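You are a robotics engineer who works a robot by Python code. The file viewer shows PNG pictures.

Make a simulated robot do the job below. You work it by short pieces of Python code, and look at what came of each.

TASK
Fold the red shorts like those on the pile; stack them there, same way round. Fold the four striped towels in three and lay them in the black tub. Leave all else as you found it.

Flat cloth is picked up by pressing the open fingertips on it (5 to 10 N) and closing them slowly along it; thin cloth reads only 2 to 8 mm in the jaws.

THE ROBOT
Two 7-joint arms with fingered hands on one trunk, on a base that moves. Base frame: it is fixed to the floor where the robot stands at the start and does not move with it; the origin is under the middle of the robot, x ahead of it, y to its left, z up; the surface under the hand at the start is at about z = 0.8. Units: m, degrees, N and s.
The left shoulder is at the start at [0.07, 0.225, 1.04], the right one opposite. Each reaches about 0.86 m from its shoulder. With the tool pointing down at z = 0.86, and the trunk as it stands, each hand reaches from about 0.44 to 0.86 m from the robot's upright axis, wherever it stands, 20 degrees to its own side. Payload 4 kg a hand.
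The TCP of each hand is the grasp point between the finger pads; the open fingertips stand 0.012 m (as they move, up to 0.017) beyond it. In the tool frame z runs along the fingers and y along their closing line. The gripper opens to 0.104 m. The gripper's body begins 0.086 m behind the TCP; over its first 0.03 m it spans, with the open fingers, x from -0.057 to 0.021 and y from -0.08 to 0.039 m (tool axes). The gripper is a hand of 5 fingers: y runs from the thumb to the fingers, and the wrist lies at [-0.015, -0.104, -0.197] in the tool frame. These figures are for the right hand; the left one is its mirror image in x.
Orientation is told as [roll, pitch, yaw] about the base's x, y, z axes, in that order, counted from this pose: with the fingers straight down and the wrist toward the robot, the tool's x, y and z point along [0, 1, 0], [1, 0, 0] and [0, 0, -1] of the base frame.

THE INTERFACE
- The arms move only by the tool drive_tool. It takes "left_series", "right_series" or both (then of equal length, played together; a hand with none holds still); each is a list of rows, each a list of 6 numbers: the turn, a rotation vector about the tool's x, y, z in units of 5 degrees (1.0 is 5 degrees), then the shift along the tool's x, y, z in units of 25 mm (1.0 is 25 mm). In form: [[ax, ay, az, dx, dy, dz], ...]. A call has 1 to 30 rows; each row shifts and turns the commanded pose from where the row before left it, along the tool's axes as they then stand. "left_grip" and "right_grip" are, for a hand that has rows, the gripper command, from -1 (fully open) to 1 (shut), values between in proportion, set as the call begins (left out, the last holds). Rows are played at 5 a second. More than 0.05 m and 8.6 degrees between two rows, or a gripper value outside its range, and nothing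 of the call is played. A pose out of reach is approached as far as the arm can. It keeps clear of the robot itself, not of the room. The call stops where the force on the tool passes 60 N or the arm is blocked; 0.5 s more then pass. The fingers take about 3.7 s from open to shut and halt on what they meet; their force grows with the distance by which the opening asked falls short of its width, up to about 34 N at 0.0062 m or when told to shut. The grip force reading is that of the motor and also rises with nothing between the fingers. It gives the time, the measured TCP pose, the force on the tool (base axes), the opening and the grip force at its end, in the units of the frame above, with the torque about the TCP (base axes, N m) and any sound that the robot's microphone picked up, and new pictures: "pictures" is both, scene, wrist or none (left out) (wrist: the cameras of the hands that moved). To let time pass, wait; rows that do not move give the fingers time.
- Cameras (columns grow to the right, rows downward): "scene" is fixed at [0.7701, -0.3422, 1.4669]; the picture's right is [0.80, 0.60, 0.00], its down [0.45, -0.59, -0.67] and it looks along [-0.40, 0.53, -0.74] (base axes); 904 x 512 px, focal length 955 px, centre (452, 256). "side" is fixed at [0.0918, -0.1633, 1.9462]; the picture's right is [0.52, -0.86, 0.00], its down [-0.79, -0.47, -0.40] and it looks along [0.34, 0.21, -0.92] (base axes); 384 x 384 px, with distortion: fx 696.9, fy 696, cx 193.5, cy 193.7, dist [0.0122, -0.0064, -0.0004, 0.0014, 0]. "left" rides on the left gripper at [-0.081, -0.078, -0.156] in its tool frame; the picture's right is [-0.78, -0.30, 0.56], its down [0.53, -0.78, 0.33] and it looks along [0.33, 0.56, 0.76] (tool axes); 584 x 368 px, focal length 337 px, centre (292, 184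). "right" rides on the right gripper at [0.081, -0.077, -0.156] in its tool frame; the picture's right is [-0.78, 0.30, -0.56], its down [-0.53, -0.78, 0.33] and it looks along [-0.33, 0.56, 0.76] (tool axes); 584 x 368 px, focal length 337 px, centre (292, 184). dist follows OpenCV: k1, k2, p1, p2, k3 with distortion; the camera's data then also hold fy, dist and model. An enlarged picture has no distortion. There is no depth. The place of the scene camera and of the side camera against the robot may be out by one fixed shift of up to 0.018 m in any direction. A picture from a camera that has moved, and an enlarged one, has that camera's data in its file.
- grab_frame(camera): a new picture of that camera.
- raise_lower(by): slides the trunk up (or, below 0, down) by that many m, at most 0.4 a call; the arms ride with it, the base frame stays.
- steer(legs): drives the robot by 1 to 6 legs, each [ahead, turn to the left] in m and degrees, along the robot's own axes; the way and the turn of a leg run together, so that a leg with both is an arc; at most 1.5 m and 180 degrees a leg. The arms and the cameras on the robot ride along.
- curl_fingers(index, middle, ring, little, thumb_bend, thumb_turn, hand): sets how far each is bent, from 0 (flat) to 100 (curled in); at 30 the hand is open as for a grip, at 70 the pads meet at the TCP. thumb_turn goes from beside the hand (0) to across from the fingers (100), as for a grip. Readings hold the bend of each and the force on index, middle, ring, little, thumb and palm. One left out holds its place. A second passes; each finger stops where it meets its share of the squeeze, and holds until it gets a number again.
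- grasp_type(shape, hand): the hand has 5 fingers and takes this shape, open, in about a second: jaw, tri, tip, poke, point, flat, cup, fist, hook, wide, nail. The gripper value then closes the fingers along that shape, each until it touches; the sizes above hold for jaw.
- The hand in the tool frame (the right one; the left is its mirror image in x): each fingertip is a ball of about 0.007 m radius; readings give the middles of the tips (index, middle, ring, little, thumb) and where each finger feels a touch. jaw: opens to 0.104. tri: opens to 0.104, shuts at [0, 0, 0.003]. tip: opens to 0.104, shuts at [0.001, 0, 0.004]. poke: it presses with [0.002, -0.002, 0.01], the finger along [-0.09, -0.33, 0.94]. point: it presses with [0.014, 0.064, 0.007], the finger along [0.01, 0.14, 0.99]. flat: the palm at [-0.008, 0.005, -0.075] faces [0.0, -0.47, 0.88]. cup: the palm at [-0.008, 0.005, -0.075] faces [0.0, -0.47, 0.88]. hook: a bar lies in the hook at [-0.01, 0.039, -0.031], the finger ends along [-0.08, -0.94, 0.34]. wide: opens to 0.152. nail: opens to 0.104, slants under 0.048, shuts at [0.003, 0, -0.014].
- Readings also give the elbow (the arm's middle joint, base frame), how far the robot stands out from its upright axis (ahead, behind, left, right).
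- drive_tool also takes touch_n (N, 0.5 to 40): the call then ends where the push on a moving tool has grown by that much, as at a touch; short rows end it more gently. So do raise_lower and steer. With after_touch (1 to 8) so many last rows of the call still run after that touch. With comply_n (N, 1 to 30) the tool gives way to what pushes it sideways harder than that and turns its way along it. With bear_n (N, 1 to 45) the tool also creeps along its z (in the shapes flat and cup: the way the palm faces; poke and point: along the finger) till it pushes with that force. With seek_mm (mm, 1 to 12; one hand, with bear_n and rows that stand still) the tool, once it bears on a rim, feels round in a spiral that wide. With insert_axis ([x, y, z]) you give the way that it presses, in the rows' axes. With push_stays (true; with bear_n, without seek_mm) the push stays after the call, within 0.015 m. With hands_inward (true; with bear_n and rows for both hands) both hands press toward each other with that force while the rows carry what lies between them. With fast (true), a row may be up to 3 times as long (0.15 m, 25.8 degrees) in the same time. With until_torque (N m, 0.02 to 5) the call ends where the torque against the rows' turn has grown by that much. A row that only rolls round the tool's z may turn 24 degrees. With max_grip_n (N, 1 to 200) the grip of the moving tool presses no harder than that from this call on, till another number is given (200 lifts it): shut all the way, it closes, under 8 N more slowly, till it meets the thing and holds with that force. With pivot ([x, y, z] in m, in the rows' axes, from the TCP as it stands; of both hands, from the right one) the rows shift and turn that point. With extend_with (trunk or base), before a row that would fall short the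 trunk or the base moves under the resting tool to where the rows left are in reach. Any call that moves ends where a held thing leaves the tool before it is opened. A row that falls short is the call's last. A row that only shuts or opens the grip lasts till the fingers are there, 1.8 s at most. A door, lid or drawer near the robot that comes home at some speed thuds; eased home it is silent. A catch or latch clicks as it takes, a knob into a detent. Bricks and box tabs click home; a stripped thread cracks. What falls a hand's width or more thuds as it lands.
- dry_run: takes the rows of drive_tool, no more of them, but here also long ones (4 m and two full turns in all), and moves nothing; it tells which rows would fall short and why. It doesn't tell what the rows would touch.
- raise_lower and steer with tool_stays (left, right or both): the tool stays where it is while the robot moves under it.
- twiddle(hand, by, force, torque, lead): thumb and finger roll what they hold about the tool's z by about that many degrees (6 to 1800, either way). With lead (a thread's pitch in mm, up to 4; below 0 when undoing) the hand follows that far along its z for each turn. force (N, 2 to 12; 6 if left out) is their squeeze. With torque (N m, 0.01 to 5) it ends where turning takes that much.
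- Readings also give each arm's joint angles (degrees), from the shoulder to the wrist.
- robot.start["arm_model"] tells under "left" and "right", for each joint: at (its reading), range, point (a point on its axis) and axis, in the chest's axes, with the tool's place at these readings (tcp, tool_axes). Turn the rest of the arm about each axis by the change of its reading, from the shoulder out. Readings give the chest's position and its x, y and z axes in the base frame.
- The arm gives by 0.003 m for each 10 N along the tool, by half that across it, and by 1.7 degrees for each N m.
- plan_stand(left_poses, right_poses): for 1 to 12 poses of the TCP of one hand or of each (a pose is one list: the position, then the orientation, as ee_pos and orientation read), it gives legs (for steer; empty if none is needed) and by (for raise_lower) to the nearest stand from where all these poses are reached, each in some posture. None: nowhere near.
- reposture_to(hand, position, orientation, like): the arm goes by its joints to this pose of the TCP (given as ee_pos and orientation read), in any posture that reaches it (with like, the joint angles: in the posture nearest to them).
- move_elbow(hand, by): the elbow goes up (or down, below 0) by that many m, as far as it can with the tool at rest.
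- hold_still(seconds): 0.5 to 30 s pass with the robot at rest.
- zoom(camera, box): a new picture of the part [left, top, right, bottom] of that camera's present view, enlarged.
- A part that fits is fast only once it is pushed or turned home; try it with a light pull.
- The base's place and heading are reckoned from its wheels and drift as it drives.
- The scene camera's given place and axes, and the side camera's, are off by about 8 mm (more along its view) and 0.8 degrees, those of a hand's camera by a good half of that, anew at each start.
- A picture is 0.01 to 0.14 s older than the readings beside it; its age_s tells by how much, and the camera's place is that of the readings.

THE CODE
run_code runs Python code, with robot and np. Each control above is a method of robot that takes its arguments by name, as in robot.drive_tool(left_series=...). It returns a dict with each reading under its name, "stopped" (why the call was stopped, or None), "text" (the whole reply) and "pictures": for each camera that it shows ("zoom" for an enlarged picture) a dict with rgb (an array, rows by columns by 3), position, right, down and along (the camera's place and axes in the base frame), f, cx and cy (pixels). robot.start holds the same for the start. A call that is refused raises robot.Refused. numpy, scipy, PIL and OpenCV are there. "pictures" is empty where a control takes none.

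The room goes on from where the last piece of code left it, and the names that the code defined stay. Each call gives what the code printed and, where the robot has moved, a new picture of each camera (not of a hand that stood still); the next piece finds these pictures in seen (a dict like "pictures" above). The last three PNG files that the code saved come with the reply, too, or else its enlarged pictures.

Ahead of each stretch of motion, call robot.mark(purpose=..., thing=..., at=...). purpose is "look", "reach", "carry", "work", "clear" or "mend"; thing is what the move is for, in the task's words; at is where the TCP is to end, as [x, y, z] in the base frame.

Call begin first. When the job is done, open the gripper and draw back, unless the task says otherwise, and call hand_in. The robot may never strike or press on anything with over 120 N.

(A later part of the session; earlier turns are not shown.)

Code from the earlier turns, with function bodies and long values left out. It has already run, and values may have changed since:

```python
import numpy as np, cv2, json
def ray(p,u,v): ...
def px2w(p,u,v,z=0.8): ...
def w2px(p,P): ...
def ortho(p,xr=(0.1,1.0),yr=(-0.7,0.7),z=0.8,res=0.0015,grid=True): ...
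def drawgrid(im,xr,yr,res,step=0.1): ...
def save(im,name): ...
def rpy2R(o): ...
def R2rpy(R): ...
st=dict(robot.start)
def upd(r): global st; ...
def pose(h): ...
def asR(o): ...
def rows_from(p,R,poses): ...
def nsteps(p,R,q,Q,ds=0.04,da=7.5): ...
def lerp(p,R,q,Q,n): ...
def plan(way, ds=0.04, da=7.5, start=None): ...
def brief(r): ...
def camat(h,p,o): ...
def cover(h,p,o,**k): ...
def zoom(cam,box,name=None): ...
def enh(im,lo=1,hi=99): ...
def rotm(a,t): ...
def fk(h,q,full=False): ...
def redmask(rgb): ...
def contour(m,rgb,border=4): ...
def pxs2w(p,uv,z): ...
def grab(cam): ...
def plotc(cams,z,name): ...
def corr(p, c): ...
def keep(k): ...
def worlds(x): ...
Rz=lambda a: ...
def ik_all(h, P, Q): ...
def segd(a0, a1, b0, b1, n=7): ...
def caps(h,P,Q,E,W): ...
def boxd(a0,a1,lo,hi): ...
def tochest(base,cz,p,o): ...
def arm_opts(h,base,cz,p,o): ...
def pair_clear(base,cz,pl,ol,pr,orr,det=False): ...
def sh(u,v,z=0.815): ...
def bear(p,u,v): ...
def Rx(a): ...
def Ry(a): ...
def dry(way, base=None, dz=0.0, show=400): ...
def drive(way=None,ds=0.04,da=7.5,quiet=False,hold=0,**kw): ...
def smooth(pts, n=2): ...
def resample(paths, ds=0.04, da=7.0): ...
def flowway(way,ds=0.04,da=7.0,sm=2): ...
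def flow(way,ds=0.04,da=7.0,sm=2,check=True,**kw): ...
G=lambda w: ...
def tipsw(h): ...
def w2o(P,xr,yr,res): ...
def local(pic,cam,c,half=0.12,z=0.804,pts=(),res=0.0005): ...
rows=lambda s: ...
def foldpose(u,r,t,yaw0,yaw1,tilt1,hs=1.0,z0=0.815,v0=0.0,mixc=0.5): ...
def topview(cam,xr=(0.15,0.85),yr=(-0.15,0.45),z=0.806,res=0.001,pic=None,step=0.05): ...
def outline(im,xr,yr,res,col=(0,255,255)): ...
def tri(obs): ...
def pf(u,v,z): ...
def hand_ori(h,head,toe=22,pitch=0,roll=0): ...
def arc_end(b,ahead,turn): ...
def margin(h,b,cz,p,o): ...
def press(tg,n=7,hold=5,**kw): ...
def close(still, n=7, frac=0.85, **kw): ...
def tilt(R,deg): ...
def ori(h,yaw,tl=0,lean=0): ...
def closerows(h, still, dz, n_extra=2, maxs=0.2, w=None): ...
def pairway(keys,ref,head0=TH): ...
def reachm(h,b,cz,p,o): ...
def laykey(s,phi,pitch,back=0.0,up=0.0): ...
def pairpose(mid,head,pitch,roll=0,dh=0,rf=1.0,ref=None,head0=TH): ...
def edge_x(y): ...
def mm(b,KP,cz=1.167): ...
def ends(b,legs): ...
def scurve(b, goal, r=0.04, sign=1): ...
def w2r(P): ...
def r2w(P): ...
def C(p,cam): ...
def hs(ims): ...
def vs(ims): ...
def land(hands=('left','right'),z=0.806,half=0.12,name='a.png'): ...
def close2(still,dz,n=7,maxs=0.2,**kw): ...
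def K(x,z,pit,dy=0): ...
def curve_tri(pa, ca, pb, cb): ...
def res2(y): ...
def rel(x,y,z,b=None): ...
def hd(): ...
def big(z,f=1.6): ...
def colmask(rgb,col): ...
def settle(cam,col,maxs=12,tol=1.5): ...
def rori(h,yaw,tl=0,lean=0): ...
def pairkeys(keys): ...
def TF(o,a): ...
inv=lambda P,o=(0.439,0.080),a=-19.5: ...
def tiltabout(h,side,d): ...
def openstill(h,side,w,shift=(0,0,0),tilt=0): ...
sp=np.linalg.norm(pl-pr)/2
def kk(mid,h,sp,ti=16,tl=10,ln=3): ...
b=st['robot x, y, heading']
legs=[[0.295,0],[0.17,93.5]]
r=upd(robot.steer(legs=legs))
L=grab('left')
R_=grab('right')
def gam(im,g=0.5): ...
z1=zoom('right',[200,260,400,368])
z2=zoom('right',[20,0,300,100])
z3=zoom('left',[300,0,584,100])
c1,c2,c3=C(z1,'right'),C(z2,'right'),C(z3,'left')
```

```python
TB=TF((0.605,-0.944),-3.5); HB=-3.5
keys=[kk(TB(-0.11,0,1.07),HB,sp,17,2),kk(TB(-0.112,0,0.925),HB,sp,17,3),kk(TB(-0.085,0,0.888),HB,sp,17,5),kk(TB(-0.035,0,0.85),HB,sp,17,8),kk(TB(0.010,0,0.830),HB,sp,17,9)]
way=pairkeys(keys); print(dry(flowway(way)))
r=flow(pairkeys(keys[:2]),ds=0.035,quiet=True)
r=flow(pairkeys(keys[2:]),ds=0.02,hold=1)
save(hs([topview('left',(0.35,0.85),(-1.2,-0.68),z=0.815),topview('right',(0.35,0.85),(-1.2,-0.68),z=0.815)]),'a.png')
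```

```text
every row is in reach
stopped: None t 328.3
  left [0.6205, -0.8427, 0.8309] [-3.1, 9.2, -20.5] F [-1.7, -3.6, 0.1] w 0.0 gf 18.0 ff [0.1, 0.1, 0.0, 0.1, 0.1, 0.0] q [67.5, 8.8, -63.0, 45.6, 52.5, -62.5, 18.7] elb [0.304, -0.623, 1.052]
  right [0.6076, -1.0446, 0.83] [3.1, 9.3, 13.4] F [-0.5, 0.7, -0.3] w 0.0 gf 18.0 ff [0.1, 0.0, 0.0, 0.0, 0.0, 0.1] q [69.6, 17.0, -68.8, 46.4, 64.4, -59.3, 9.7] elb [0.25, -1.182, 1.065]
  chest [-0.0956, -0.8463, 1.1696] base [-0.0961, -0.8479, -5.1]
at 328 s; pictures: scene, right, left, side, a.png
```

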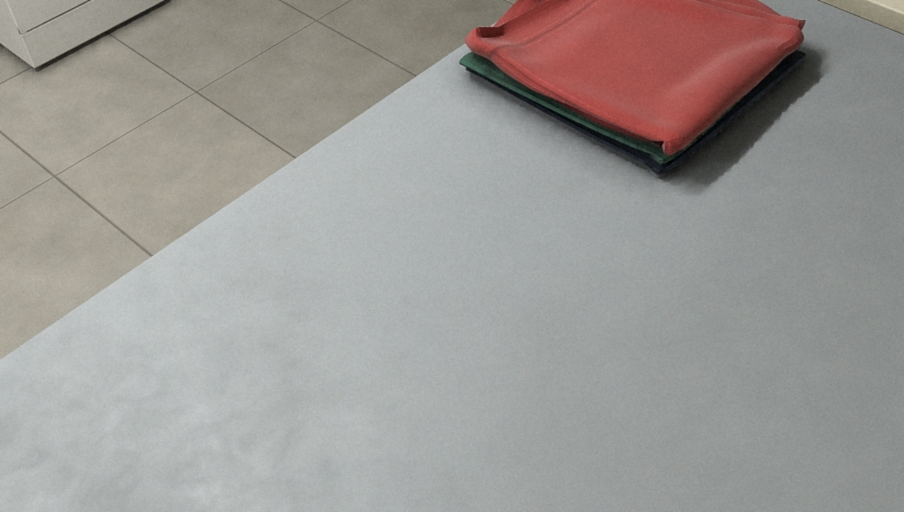

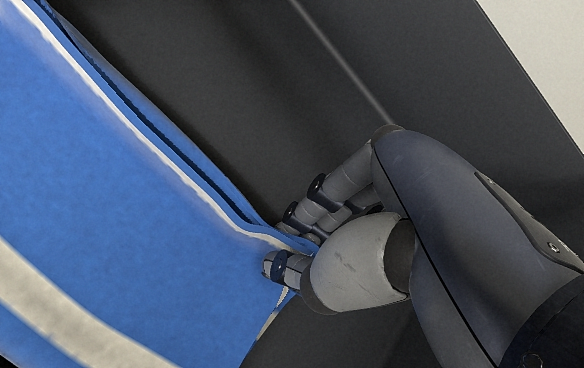

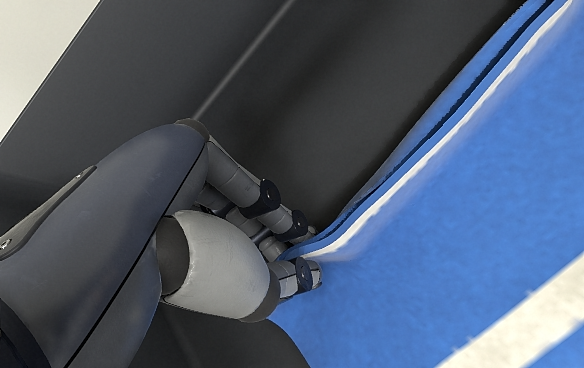

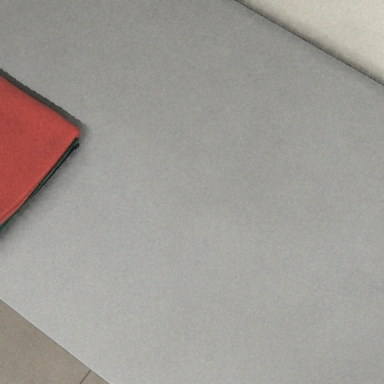

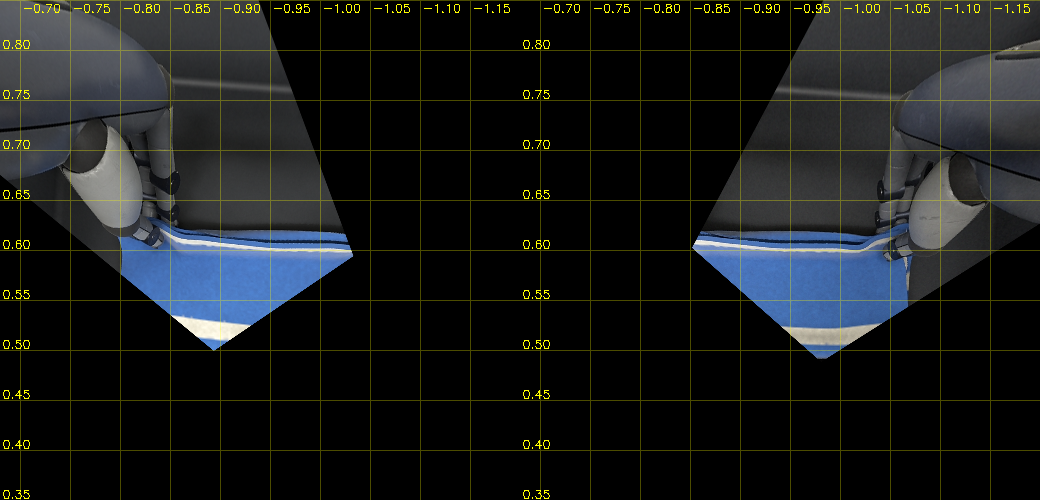

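```python
robot.mark(purpose='clear',thing='blue striped towel',at=TB(-0.06,0,1.03).round(3).tolist())
o={h:openstill(h,'thumb',0.046,(0.004,0,-0.002),-10) for h in ('left','right')}
r=drive({h:[o[h]] for h in o},ds=0.0035,left_grip=G(0.046),right_grip=G(0.046),quiet=True)
fw=Rz(HB)@np.array([1,0,0.])
way={h:[(o[h][0]+fw*0.02+[0,0,0.002],o[h][1]),(o[h][0]+fw*0.02+[0,0,0.05],o[h][1]),(o[h][0]-fw*0.10+[0,0,0.19],o[h][1])] for h in o}
r=flow(way,ds=0.028,hold=1)
save(hs([topview('left',(0.35,0.85),(-1.2,-0.68),z=0.815),topview('right',(0.35,0.85),(-1.2,-0.68),z=0.815)]),'a.png')
```

```text
stopped: None t 332.8
  left [0.546, -0.8454, 1.0193] [-2.8, -0.9, -19.5] F [0.5, -0.3, -0.3] w 0.0464 gf 0.0 ff [0.0, 0.0, 0.0, 0.1, 0.1, 0.0] q [75.5, 24.0, -60.5, 88.6, 51.4, -82.3, 41.5] elb [0.305, -0.537, 1.1]
  right [0.5337, -1.0348, 1.0185] [2.9, -0.7, 12.9] F [0.8, -0.9, -0.2] w 0.0462 gf 0.0 ff [0.0, 0.1, 0.1, 0.1, 0.0, 0.0] q [79.2, 36.2, -65.9, 89.9, 63.0, -73.9, 33.2] elb [0.212, -1.28, 1.124]
  chest [-0.0941, -0.8464, 1.1682] base [-0.096, -0.8479, -5.1]
at 333 s; pictures: scene, right, left, side, a.png
```

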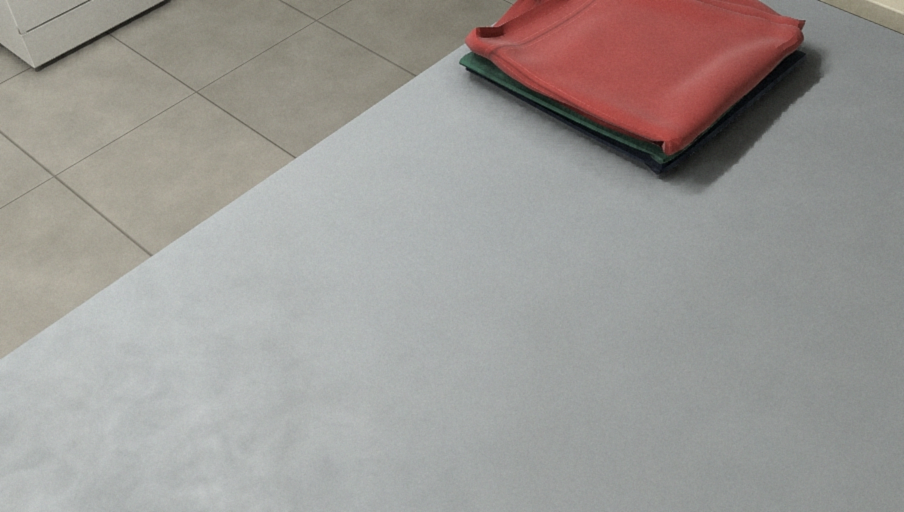

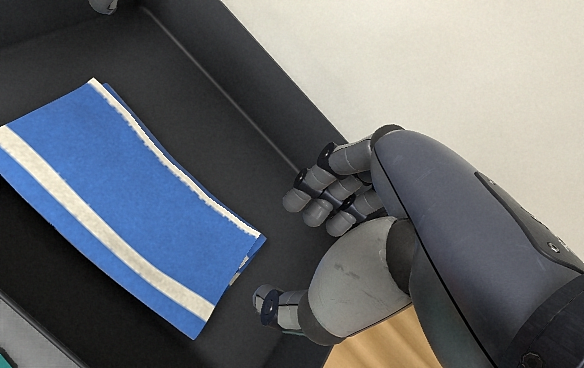

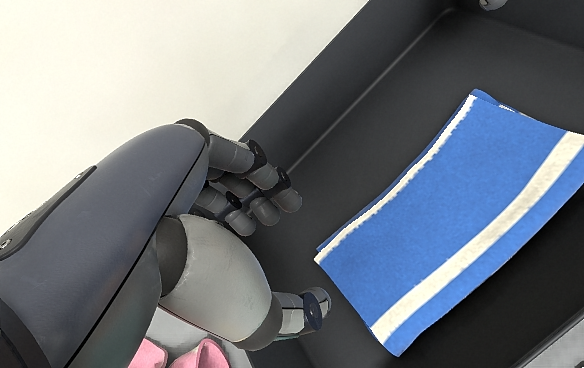

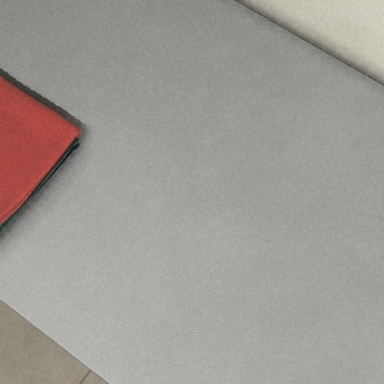

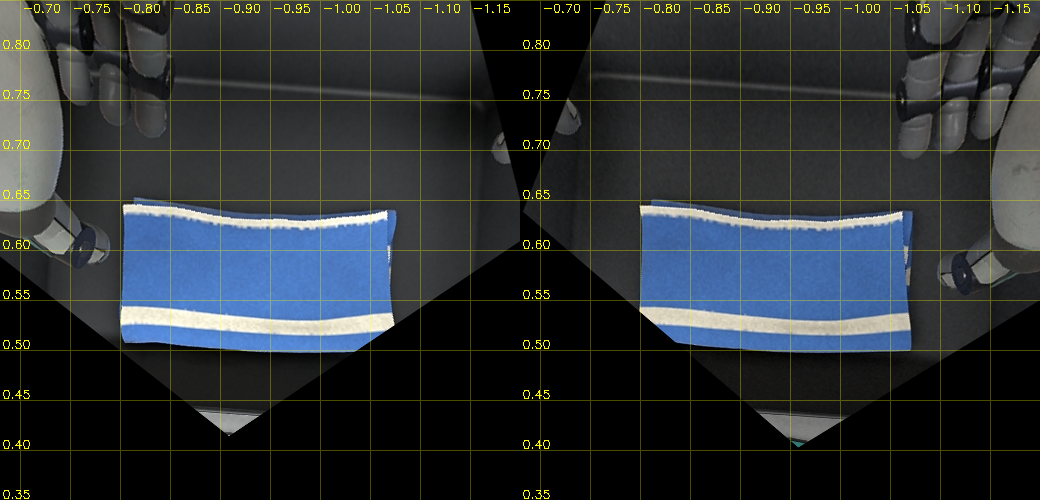

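```python
T=TF((0.280,-0.702),-94); AX=-94
def P2(s,z,tl,til=0,tir=22,ln=3,tL=0.0935,tR=-0.112): return (T(s,tL,z),ori('left',AX-til,tl,ln)),(T(s,tR,z),ori('right',AX+tir,tl,ln))
need=[P2(0.404,0.815,3.5),P2(0.38,0.815,8),P2(0.28,0.91,-15),P2(0.19,0.835,-24),P2(0.02,0.815,-2.3),P2(0.14,0.9,2),P2(0.212,0.834,10,2,26),P2(0.265,0.816,8,2,26),P2(0.24,0.816,15,2,26)]
res=[]
for czz in (1.168,):
  for hdg in (-35,-45,-55,-65,-75):
    for bx in np.arange(-0.16,0.06,0.05):
        for by in np.arange(-0.75,-0.3,0.05):
            b=(bx,by,hdg)
            if min(min(reachm('left',b,czz,*l),reachm('right',b,czz,*r_)) for l,r_ in need[:1])<0.012: continue
            m=min(min(margin('left',b,czz,*l),margin('right',b,czz,*r_)) for l,r_ in need)
            res.append((round(m,3),hdg,round(bx,2),round(by,2),czz,round(min(reachm('left',b,czz,*need[0][0]),reachm('right',b,czz,*need[0][1])),3)))
res.sort(reverse=True)
for x in res[:25]: print(x)
```

```text
(0.021, -75, np.float64(-0.06), np.float64(-0.45), 1.168, np.float64(0.02))
(0.007, -75, np.float64(-0.01), np.float64(-0.45), 1.168, np.float64(0.035))
(0.006, -75, np.float64(-0.11), np.float64(-0.5), 1.168, np.float64(0.046))
(0.004, -55, np.float64(-0.11), np.float64(-0.55), 1.168, np.float64(0.014))
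(-0.005, -75, np.float64(0.04), np.float64(-0.45), 1.168, np.float64(0.045))
(-0.007, -45, np.float64(-0.11), np.float64(-0.6), 1.168, np.float64(0.018))
(-0.007, -65, np.float64(-0.06), np.float64(-0.5), 1.168, np.float64(0.028))
(-0.021, -75, np.float64(-0.06), np.float64(-0.5), 1.168, np.float64(0.066))
(-0.028, -65, np.float64(-0.01), np.float64(-0.5), 1.168, np.float64(0.043))
(-0.032, -55, np.float64(-0.06), np.float64(-0.55), 1.168, np.float64(0.034))
(-0.04, -75, np.float64(-0.01), np.float64(-0.5), 1.168, np.float64(0.081))
(-0.045, -65, np.float64(-0.06), np.float64(-0.55), 1.168, np.float64(0.073))
(-0.045, -65, np.float64(-0.11), np.float64(-0.55), 1.168, np.float64(0.053))
(-0.048, -65, np.float64(0.04), np.float64(-0.5), 1.168, np.float64(0.054))
(-0.048, -75, np.float64(-0.11), np.float64(-0.55), 1.168, np.float64(0.089))
(-0.05, -45, np.float64(-0.06), np.float64(-0.6), 1.168, np.float64(0.039))
(-0.053, -75, np.float64(-0.06), np.float64(-0.55), 1.168, np.float64(0.11))
(-0.054, -55, np.float64(-0.11), np.float64(-0.6), 1.168, np.float64(0.058))
(-0.055, -65, np.float64(-0.06), np.float64(-0.65), 1.168, np.float64(0.16))
(-0.058, -75, np.float64(-0.06), np.float64(-0.6), 1.168, np.float64(0.153))
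(-0.059, -55, np.float64(-0.01), np.float64(-0.55), 1.168, np.float64(0.05))
(-0.059, -55, np.float64(-0.06), np.float64(-0.6), 1.168, np.float64(0.078))
(-0.059, -55, np.float64(-0.06), np.float64(-0.65), 1.168, np.float64(0.122))
(-0.059, -55, np.float64(-0.06), np.float64(-0.7), 1.168, np.float64(0.165))
(-0.06, -35, np.float64(-0.11), np.float64(-0.65), 1.168, np.float64(0.021))
at 333 s; pictures: none, as the robot has not moved
```

```python
def mm(b,czz,pp): return min(margin('left',b,czz,*pp[0]),margin('right',b,czz,*pp[1]))
def rm(b,czz,pp): return min(reachm('left',b,czz,*pp[0]),reachm('right',b,czz,*pp[1]))
res=[]
for hdg in (-45,-55,-65,-75,-85):
    for bx in np.arange(-0.14,0.06,0.04):
        for by in np.arange(-0.62,-0.34,0.025):
            b=(bx,by,hdg); f=rm(b,1.168,need[0])
            if not 0.008<f<0.045: continue
            ms=[mm(b,1.168,p) for p in need]; m2=mm(b,1.27,need[4]); m3=mm(b,1.27,need[5])
            res.append((round(min(ms[:4]+ms[6:]+[max(ms[4],m2),max(ms[5],m3)]),3),hdg,round(float(bx),2),round(float(by),3),round(float(f),3),np.round(ms,2).tolist(),round(m2,2),round(m3,2)))
res.sort(reverse=True)
for x in res[:30]: print(x)
```

```text
(0.057, -75, 0.02, -0.42, 0.013, [0.09, 0.09, 0.11, 0.08, 0.03, 0.08, 0.1, 0.1, 0.1], 0.06, 0.09)
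(0.051, -75, 0.02, -0.445, 0.037, [0.1, 0.1, 0.1, 0.08, 0.0, 0.07, 0.1, 0.1, 0.1], 0.05, 0.09)
(0.048, -85, 0.02, -0.395, 0.013, [0.05, 0.05, 0.09, 0.08, 0.03, 0.07, 0.08, 0.08, 0.07], 0.05, 0.07)
(0.047, -65, 0.02, -0.47, 0.021, [0.07, 0.08, 0.06, 0.05, -0.01, 0.04, 0.09, 0.11, 0.11], 0.05, 0.06)
(0.045, -65, -0.02, -0.47, 0.012, [0.08, 0.08, 0.08, 0.05, 0.0, 0.06, 0.11, 0.11, 0.11], 0.04, 0.09)
(0.044, -85, 0.02, -0.42, 0.034, [0.06, 0.06, 0.09, 0.08, 0.02, 0.06, 0.08, 0.08, 0.07], 0.04, 0.07)
(0.04, -75, -0.02, -0.445, 0.028, [0.08, 0.08, 0.1, 0.07, 0.01, 0.08, 0.09, 0.09, 0.09], 0.04, 0.08)
(0.037, -65, -0.02, -0.495, 0.035, [0.09, 0.09, 0.07, 0.04, -0.02, 0.06, 0.1, 0.11, 0.11], 0.04, 0.08)
(0.031, -85, -0.02, -0.42, 0.014, [0.04, 0.05, 0.08, 0.06, 0.02, 0.07, 0.07, 0.07, 0.06], 0.03, 0.06)
(0.029, -65, -0.06, -0.495, 0.023, [0.09, 0.09, 0.09, 0.05, -0.0, 0.07, 0.09, 0.1, 0.1], 0.03, 0.07)
(0.029, -75, -0.06, -0.445, 0.016, [0.07, 0.07, 0.09, 0.07, 0.03, 0.07, 0.08, 0.08, 0.08], 0.03, 0.06)
(0.026, -85, -0.02, -0.445, 0.034, [0.05, 0.05, 0.08, 0.06, -0.0, 0.06, 0.07, 0.07, 0.06], 0.03, 0.06)
(0.024, -55, -0.06, -0.545, 0.029, [0.08, 0.08, 0.05, 0.02, -0.03, 0.05, 0.08, 0.09, 0.1], 0.02, 0.07)
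(0.022, -75, -0.06, -0.47, 0.039, [0.07, 0.07, 0.08, 0.06, 0.0, 0.07, 0.08, 0.08, 0.07], 0.02, 0.06)
(0.021, -55, -0.02, -0.52, 0.019, [0.06, 0.07, 0.04, 0.02, -0.03, 0.03, 0.06, 0.08, 0.08], 0.03, 0.06)
(0.02, -65, -0.1, -0.495, 0.009, [0.09, 0.09, 0.09, 0.05, 0.02, 0.07, 0.08, 0.09, 0.08], 0.02, 0.06)
(0.019, -55, -0.1, -0.545, 0.014, [0.08, 0.08, 0.08, 0.03, -0.0, 0.07, 0.09, 0.1, 0.1], 0.02, 0.07)
(0.019, -75, -0.1, -0.47, 0.024, [0.06, 0.06, 0.07, 0.05, 0.02, 0.06, 0.06, 0.07, 0.06], 0.01, 0.05)
(0.014, -55, 0.02, -0.52, 0.029, [0.06, 0.07, 0.01, 0.02, -0.05, 0.0, 0.04, 0.06, 0.06], 0.03, 0.03)
(0.014, -85, -0.06, -0.445, 0.012, [0.03, 0.03, 0.06, 0.05, 0.01, 0.05, 0.05, 0.05, 0.05], 0.01, 0.05)
(0.013, -65, -0.1, -0.52, 0.031, [0.09, 0.09, 0.08, 0.04, 0.0, 0.06, 0.08, 0.09, 0.08], 0.01, 0.06)
(0.01, -55, -0.02, -0.545, 0.042, [0.08, 0.08, 0.03, 0.01, -0.05, 0.03, 0.05, 0.07, 0.07], 0.02, 0.05)
(0.01, -55, -0.1, -0.57, 0.036, [0.09, 0.09, 0.07, 0.03, -0.01, 0.06, 0.09, 0.1, 0.1], 0.01, 0.06)
(0.01, -65, -0.14, -0.52, 0.014, [0.08, 0.08, 0.08, 0.04, 0.01, 0.05, 0.07, 0.07, 0.07], 0.0, 0.05)
(0.007, -85, -0.06, -0.47, 0.031, [0.04, 0.04, 0.06, 0.05, -0.01, 0.05, 0.05, 0.05, 0.05], 0.01, 0.04)
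(0.006, -45, -0.1, -0.595, 0.018, [0.06, 0.07, 0.04, 0.01, -0.01, 0.06, 0.07, 0.08, 0.08], 0.01, 0.05)
(0.004, -55, -0.14, -0.57, 0.018, [0.09, 0.09, 0.08, 0.03, 0.0, 0.06, 0.08, 0.09, 0.09], 0.0, 0.06)
(0.001, -45, -0.14, -0.62, 0.021, [0.07, 0.08, 0.07, 0.01, -1.0, 0.05, 0.09, 0.1, 0.1], 0.0, 0.05)
(-0.007, -65, -0.14, -0.545, 0.035, [0.08, 0.08, 0.07, 0.03, -0.05, 0.05, 0.07, 0.07, 0.07], -0.01, 0.04)
(-0.008, -55, -0.14, -0.595, 0.039, [0.1, 0.1, 0.07, 0.02, -1.0, 0.05, 0.08, 0.09, 0.08], -0.01, 0.05)
at 333 s; pictures: none, as the robot has not moved
```

```python
robot.mark(purpose='reach',thing='teal striped towel',at=T(0.404,0,0.815).round(3).tolist())
H=hd()
way={'left':[(rel(0.55,0.19,1.06),rori('left',-19,0,3))],'right':[(rel(0.55,-0.03,1.06),rori('right',3,0,3))]}
print(dry(flowway(way)))
r=flow(way,ds=0.035,quiet=True,left_grip=G(0.046),right_grip=G(0.046))
b=st['robot x, y, heading']; legs=scurve(b,(-0.02,-0.45,-75),r=0.03,sign=-1); print(legs,ends(b,legs))
r=upd(robot.steer(legs=legs)); brief(r)
L=grab('left');R_=grab('right')
save(hs([topview('left',(0,0.6),(-1.25,-0.62),z=0.803,pic=L),topview('right',(0,0.6),(-1.25,-0.62),z=0.803,pic=R_)]),'a.png')
```

```text
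every row is in reach
[[-0.053, -101.4], [-0.358, 0.0], [-0.017, 31.5]] (np.float64(-0.020154865824641467), np.float64(-0.4495227770739491), -75.0)
stopped: None t 343.0
  left [0.3101, -0.9186, 1.0612] [-2.9, 0.3, -93.4] F [1.0, 0.4, 2.0] w 0.0464 gf 0.0 ff [0.1, 0.0, 0.1, 0.0, 0.0, 0.0] q [71.5, 48.7, -49.3, 110.1, 67.9, -86.9, 33.5] elb [0.503, -0.596, 1.109]
  right [0.0978, -0.9783, 1.061] [3.1, -0.2, -71.0] F [1.0, -1.5, -1.6] w 0.0462 gf 0.0 ff [0.0, 0.1, 0.0, 0.0, 0.0, 0.0] q [85.1, 24.7, -68.4, 105.9, 55.3, -96.3, 70.0] elb [-0.251, -0.9, 1.151]
  chest [-0.0227, -0.4428, 1.1696] base [-0.021, -0.4407, -73.9]
at 343 s; pictures: scene, right, left, side, a.png
```

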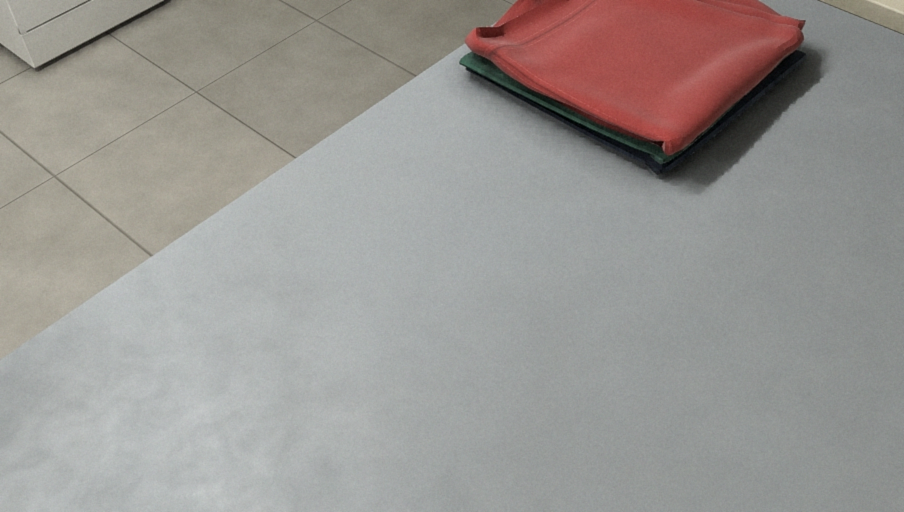

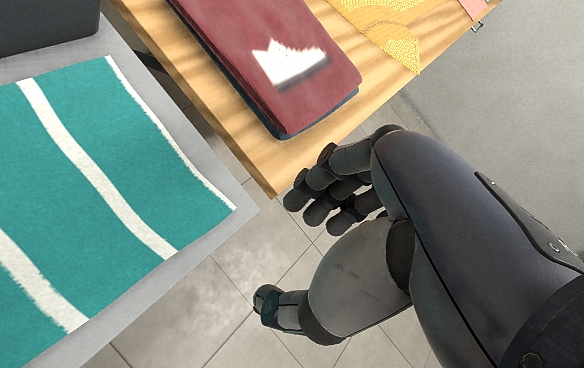

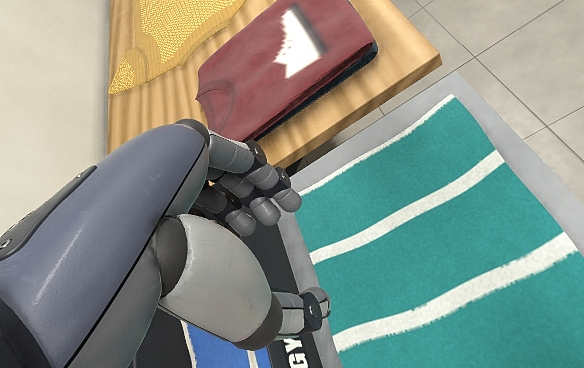

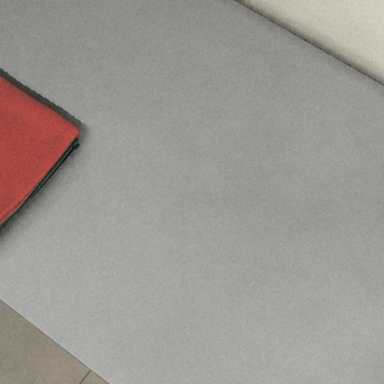

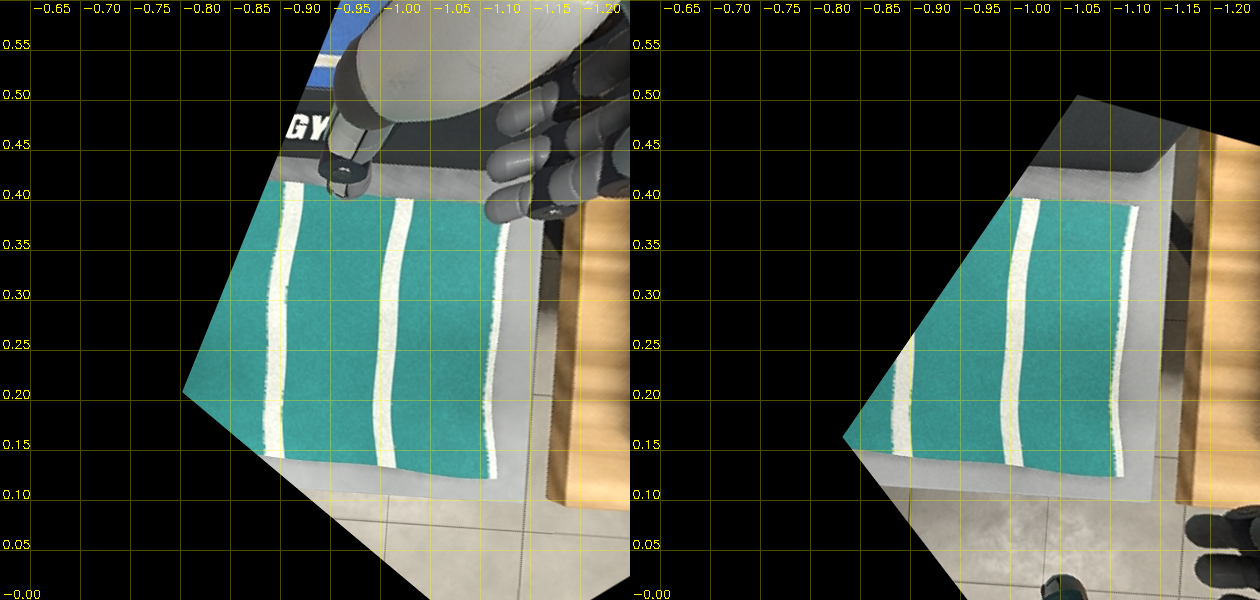

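```python
b0=st['robot x, y, heading']; cz=st['chest position'][2]
def tubclr(p,o,wall=lambda y:0.432+0.065*(y+1.05)):
    R=asR(o); pts=[(0.05,y,z) for y in (0.0,0.07) for z in (0.0,-0.02)]+[(0.058,y,z) for y in (-0.04,0.05) for z in np.linspace(-0.04,-0.129,6)]
    P=np.array(p)+np.array(pts)@R.T; c=[wall(q[1])-q[0] if q[2]<0.915 else max(wall(q[1])-q[0],q[2]-0.915) for q in P]
    W=np.array(p)+R@np.array([0.015,-0.104,-0.197]); cw=np.hypot(max(wall(W[1])-W[0],0),max(W[2]-0.912,0))-0.05
    return round(min(c),3),round(cw,3)
OL=ori('left',-95,0.7,1); OR=ori('right',-72,0.7,3)
gl=np.array([0.349,-1.106,0.815]); gr=np.array([0.156,-1.100,0.815])
print(tubclr(gl,OL),pair_clear(b0,cz,gl,OL,gr,OR))
way={'left':[(gl+[-0.01,0.03,0.14],OL),(gl+[0,0,0.03],OL)],'right':[(gr+[-0.01,0.03,0.14],OR),(gr+[0,0,0.03],OR)]}
r=flow(way,ds=0.03,hold=1)
land(z=0.802,half=0.1)
```

```text
(np.float64(0.018), np.float64(0.067)) 0.018052694030747274
stopped: None t 346.5
  left [0.3486, -1.1068, 0.8449] [-1.2, 0.4, -95.2] F [-0.6, 0.4, 1.0] w 0.0464 gf 0.0 ff [0.0, 0.0, 0.0, 0.1, 0.0, 0.0] q [64.3, 21.5, -56.5, 51.1, 57.6, -55.1, 1.1] elb [0.393, -0.695, 1.044]
  right [0.1559, -1.1007, 0.8451] [2.8, 0.5, -71.9] F [0.7, -1.5, -1.9] w 0.0462 gf 0.1 ff [0.0, 0.0, 0.0, 0.0, 0.1, 0.0] q [69.1, 11.7, -77.8, 66.2, 39.6, -64.6, 58.2] elb [-0.181, -0.88, 1.058]
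  chest [-0.0219, -0.4428, 1.1702] base [-0.021, -0.4407, -73.9]
at 347 s; pictures: scene, right, left, side, a.png
```

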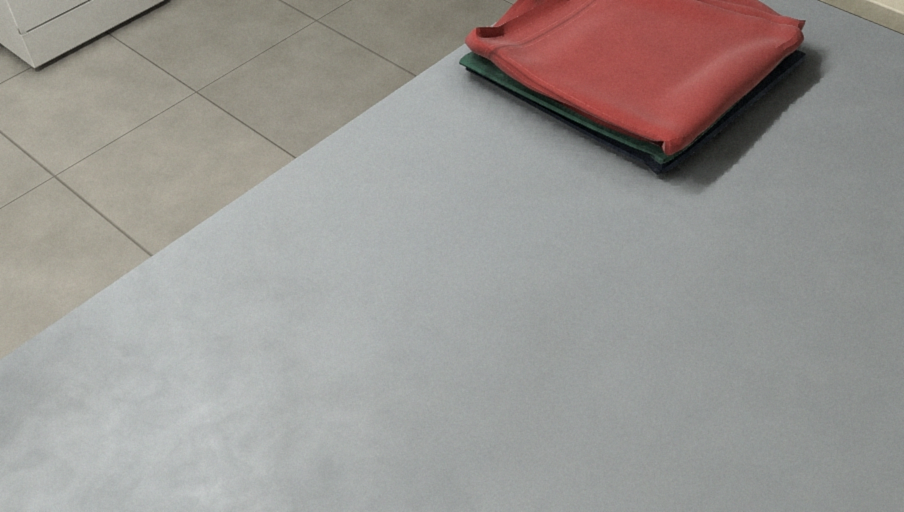

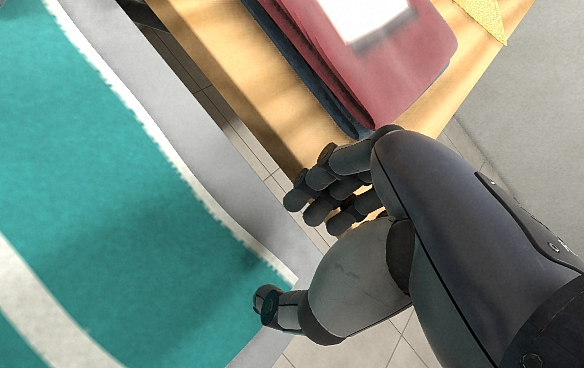

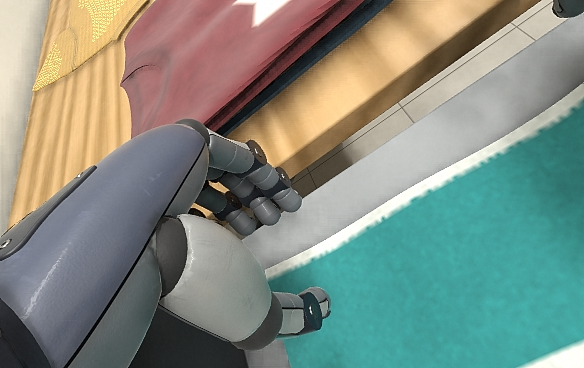

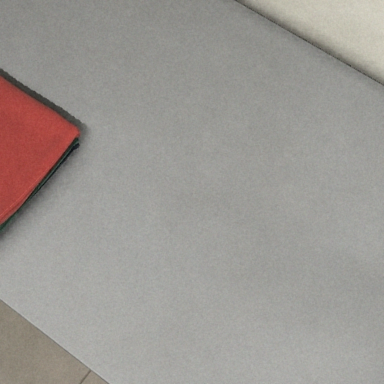

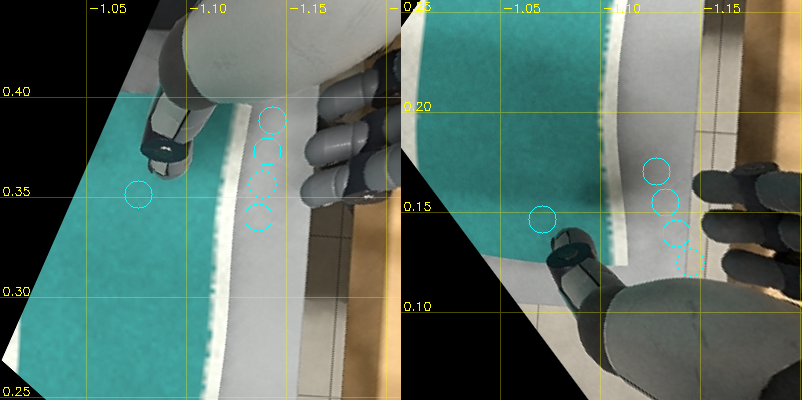

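```python
gl=np.array([0.349,-1.108,0.8155]); gr=np.array([0.156,-1.097,0.8155])
r=drive({'left':[(gl+[0,0,0.006],OL)],'right':[(gr+[0,0,0.006],OR)]},ds=0.015,quiet=True)
r=press({'left':(gl,OL),'right':(gr,OR)},n=8)
print(tipsw('left').round(4),'\n',tipsw('right').round(4))
```

```text
stopped: None t 349.1
  left [0.348, -1.1074, 0.8131] [-1.1, 0.9, -95.1] F [1.1, 1.6, 8.0] w 0.0467 gf 0.0 ff [0.0, 0.0, 0.0, 0.0, 0.0, 0.1] q [63.4, 19.2, -58.5, 45.4, 59.1, -51.0, -1.3] elb [0.382, -0.7, 1.038]
  right [0.1561, -1.0964, 0.8125] [3.1, 0.8, -72.2] F [0.4, -0.5, 7.7] w 0.0465 gf 0.1 ff [0.0, 0.1, 0.0, 0.0, 0.0, 0.0] q [67.0, 10.7, -80.0, 63.4, 38.4, -60.9, 59.8] elb [-0.177, -0.874, 1.045]
  chest [-0.0227, -0.4408, 1.1702] base [-0.021, -0.4407, -73.9]
[[ 0.34  -1.136  0.809]
 [ 0.356 -1.138  0.808]
 [ 0.372 -1.141  0.813]
 [ 0.388 -1.143  0.824]
 [ 0.351 -1.076  0.811]] 
 [[ 0.171 -1.124  0.808]
 [ 0.155 -1.128  0.807]
 [ 0.14  -1.134  0.811]
 [ 0.125 -1.141  0.823]
 [ 0.146 -1.067  0.81 ]]
at 349 s; pictures: scene, right, left, side
```

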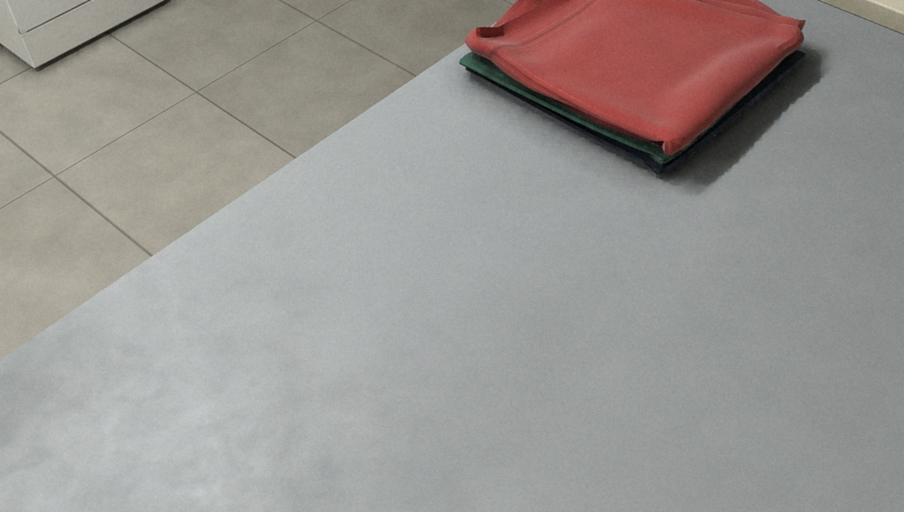

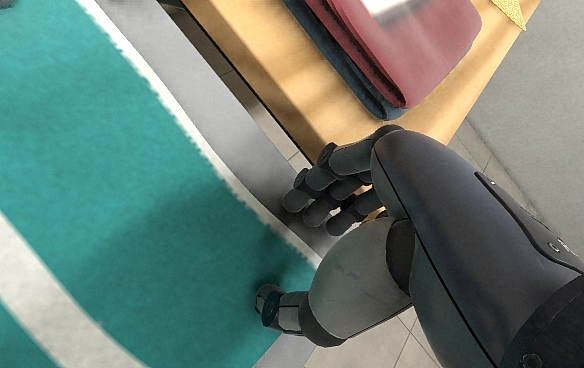

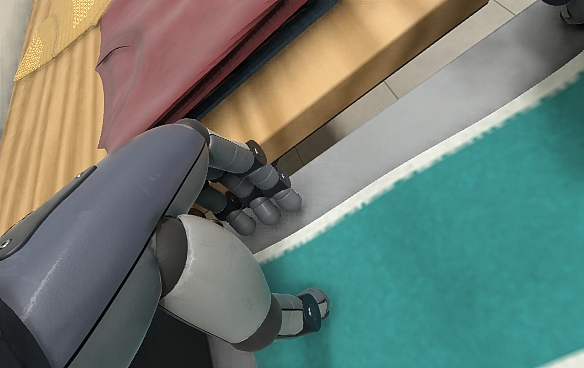

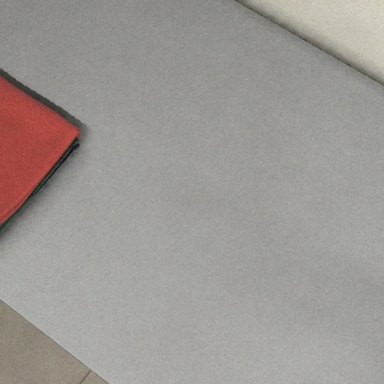

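```python
r=press({h:tiltabout(h,'thumb',0.8) for h in ('left','right')},n=8,hold=1)
r=close2({'left':'thumb','right':'thumb'},0.0022,n=8,max_grip_n=15)
save(hs([big(zoom('left',[200,150,460,360]),1.3),big(zoom('right',[124,150,384,360]),1.3)]),'a.png')
```

```text
stopped: None t 350.0
  left [0.3487, -1.1078, 0.8131] [-0.9, 1.7, -95.1] F [1.4, 1.3, 8.7] w 0.0458 gf 0.0 ff [0.0, 0.0, 0.0, 0.1, 0.1, 0.0] q [64.0, 18.6, -58.5, 44.0, 59.4, -51.6, -2.0] elb [0.379, -0.703, 1.04]
  right [0.1556, -1.0964, 0.8125] [2.8, 1.5, -72.1] F [-1.2, -1.6, 7.3] w 0.0462 gf 0.0 ff [0.1, 0.6, 0.1, 0.0, 0.0, 0.1] q [67.2, 10.4, -79.8, 62.6, 39.4, -61.3, 58.7] elb [-0.175, -0.875, 1.046]
  chest [-0.0227, -0.4408, 1.1702] base [-0.021, -0.4407, -73.9]
stopped: None t 352.7
  left [0.3486, -1.0875, 0.8131] [-1.1, 5.7, -95.3] F [-3.4, 3.0, 8.1] w 0.0 gf 14.4 ff [0.1, 0.0, 0.0, 0.0, 0.1, 0.1] q [63.7, 20.4, -59.1, 47.7, 59.3, -56.7, 0.0] elb [0.387, -0.697, 1.04]
  right [0.1512, -1.077, 0.8133] [2.9, 5.4, -71.7] F [-0.1, 2.9, 8.2] w 0.0 gf 14.9 ff [0.1, 0.1, 0.1, 0.0, 0.0, 0.0] q [67.1, 11.1, -79.0, 65.1, 42.5, -65.0, 57.6] elb [-0.179, -0.875, 1.046]
  chest [-0.023, -0.4402, 1.1702] base [-0.021, -0.4406, -73.9]
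at 353 s; pictures: scene, right, left, side, a.png
```

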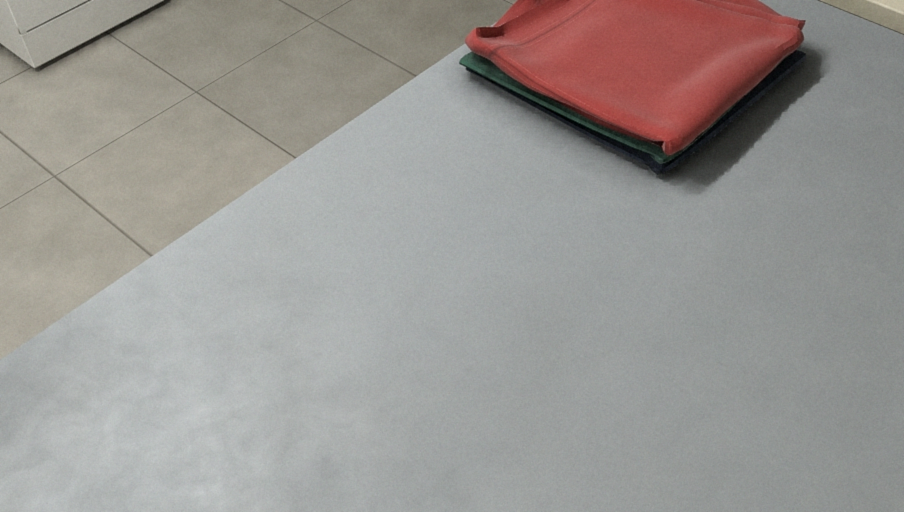

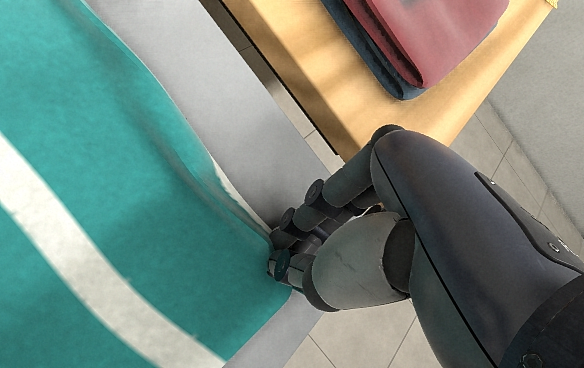

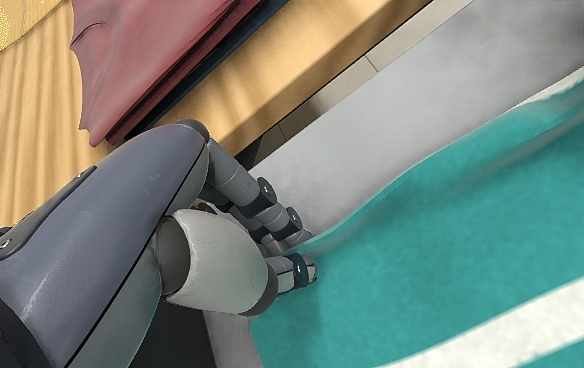

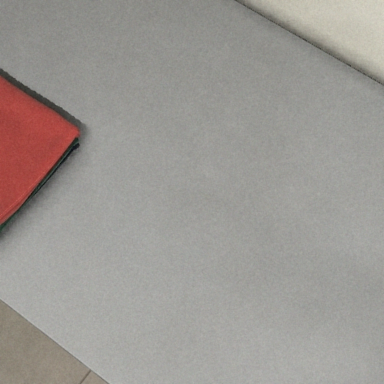

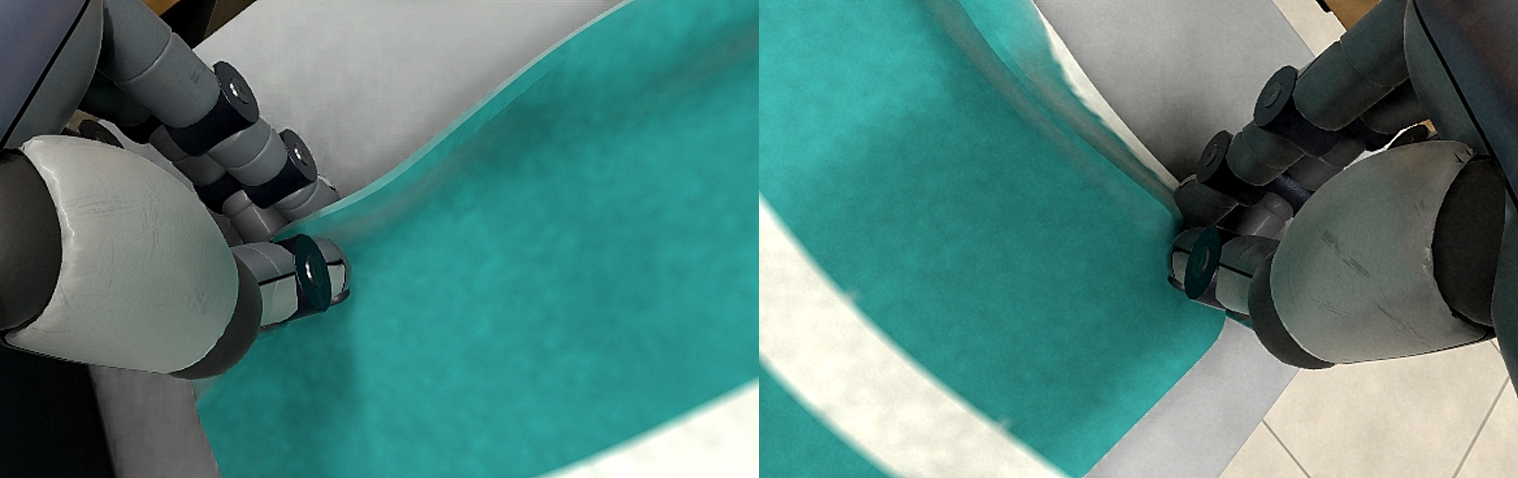

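```python
T=TF((0.287,-0.699),-94); inv=lambda P,o=(0.287,-0.699),a=-94:(Rz(-a)@(np.array(P)-[o[0],o[1],0])).round(3)
print(inv(pose('left')[0]),inv(pose('right')[0]))
robot.mark(purpose='work',thing='teal striped towel',at=T(0.195,0,0.832).round(3).tolist())
K=[(0.368,0.862,0,0),(0.30,0.912,-10,-2),(0.245,0.885,-18,-3),(0.196,0.833,-22,-4)]
way={'left':[(T(s,0.089,z),ori('left',-93,tl,ln)) for s,z,tl,ln in K],'right':[(T(s,-0.108,z),ori('right',-72,tl,3)) for s,z,tl,ln in K]}
for l,r_ in zip(way['left'],way['right']): print(tubclr(*l),round(pair_clear(b0,cz,*l,*r_),3))
print(dry(flowway(way)))
r=flow({h:v[:2] for h,v in way.items()},ds=0.022)
```

```text
[0.383 0.089 0.813] [ 0.387 -0.109  0.813]
(np.float64(0.022), np.float64(0.111)) 0.02
(np.float64(0.029), np.float64(0.141)) 0.024
(np.float64(0.025), np.float64(0.1)) 0.028
(np.float64(0.024), np.float64(0.054)) 0.029
every row is in reach
stopped: None t 354.8
  left [0.3568, -1.0053, 0.9063] [2.2, -9.7, -92.9] F [0.4, -0.9, 0.0] w 0.0 gf 14.9 ff [0.0, 0.1, 0.0, 0.0, 0.0, 0.0] q [53.9, 45.2, -54.0, 96.2, 45.2, -58.1, 25.8] elb [0.483, -0.584, 1.036]
  right [0.1578, -0.9924, 0.9058] [3.2, -9.7, -72.2] F [0.8, 0.2, -1.1] w 0.0 gf 3.1 ff [0.1, 0.0, 0.1, 0.0, 0.0, 0.0] q [68.6, 18.1, -80.6, 100.5, 25.3, -82.8, 79.2] elb [-0.218, -0.882, 1.057]
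  chest [-0.0219, -0.4428, 1.1704] base [-0.021, -0.4407, -73.9]
at 355 s; pictures: scene, right, left, side
```

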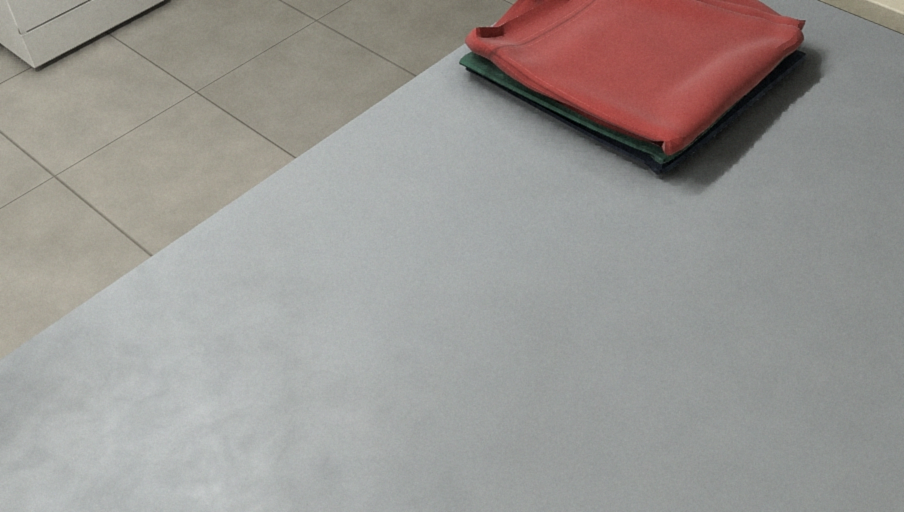

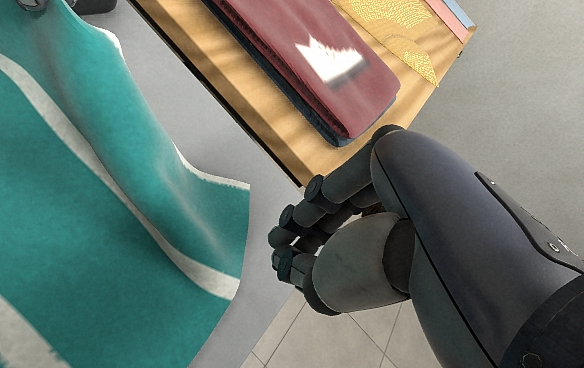

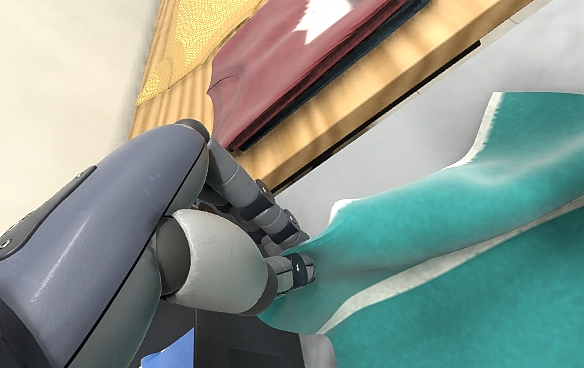

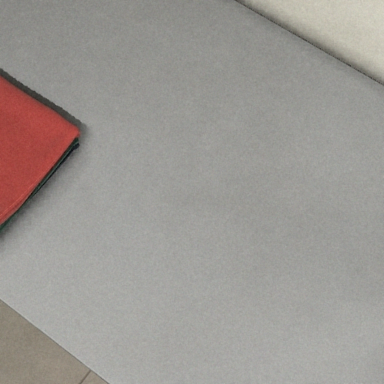

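```python
robot.mark(purpose='mend',thing='teal striped towel',at=T(0.385,-0.105,0.815).round(3).tolist())
OR=ori('right',-76,1.8,3)
way={'left':[(T(0.35,0.089,0.875),ori('left',-97,-2,2)),(T(0.383,0.089,0.830),ori('left',-99,2,2))],'right':[(T(0.36,-0.108,0.89),ori('right',-74,-2,3)),(T(0.385,-0.105,0.85),OR)]}
for l,r_ in zip(way['left'],way['right']): print(tubclr(*l),round(pair_clear(b0,cz,*l,*r_),3))
r=flow(way,ds=0.014,hold=3,right_grip=G(0.062))
land(hands=('right',),z=0.802,half=0.12)
```

```text
(np.float64(0.018), np.float64(0.114)) 0.028
(np.float64(0.016), np.float64(0.078)) 0.022
stopped: None t 357.6
  left [0.3487, -1.0875, 0.8296] [-2.1, 1.9, -99.1] F [0.0, -1.0, 0.3] w 0.0 gf 15.0 ff [0.1, 0.0, 0.0, 0.0, 0.0, 0.0] q [62.9, 24.1, -58.3, 53.6, 62.5, -55.2, -2.9] elb [0.405, -0.684, 1.039]
  right [0.155, -1.0754, 0.8494] [2.9, 1.8, -75.9] F [-1.7, -1.6, -1.9] w 0.0619 gf 0.0 ff [0.0, 0.1, 0.0, 0.0, 0.0, 0.1] q [68.8, 12.4, -78.2, 72.1, 37.9, -70.8, 65.6] elb [-0.185, -0.88, 1.056]
  chest [-0.022, -0.4429, 1.1704] base [-0.021, -0.4407, -73.9]
at 358 s; pictures: scene, right, left, side, a.png
```

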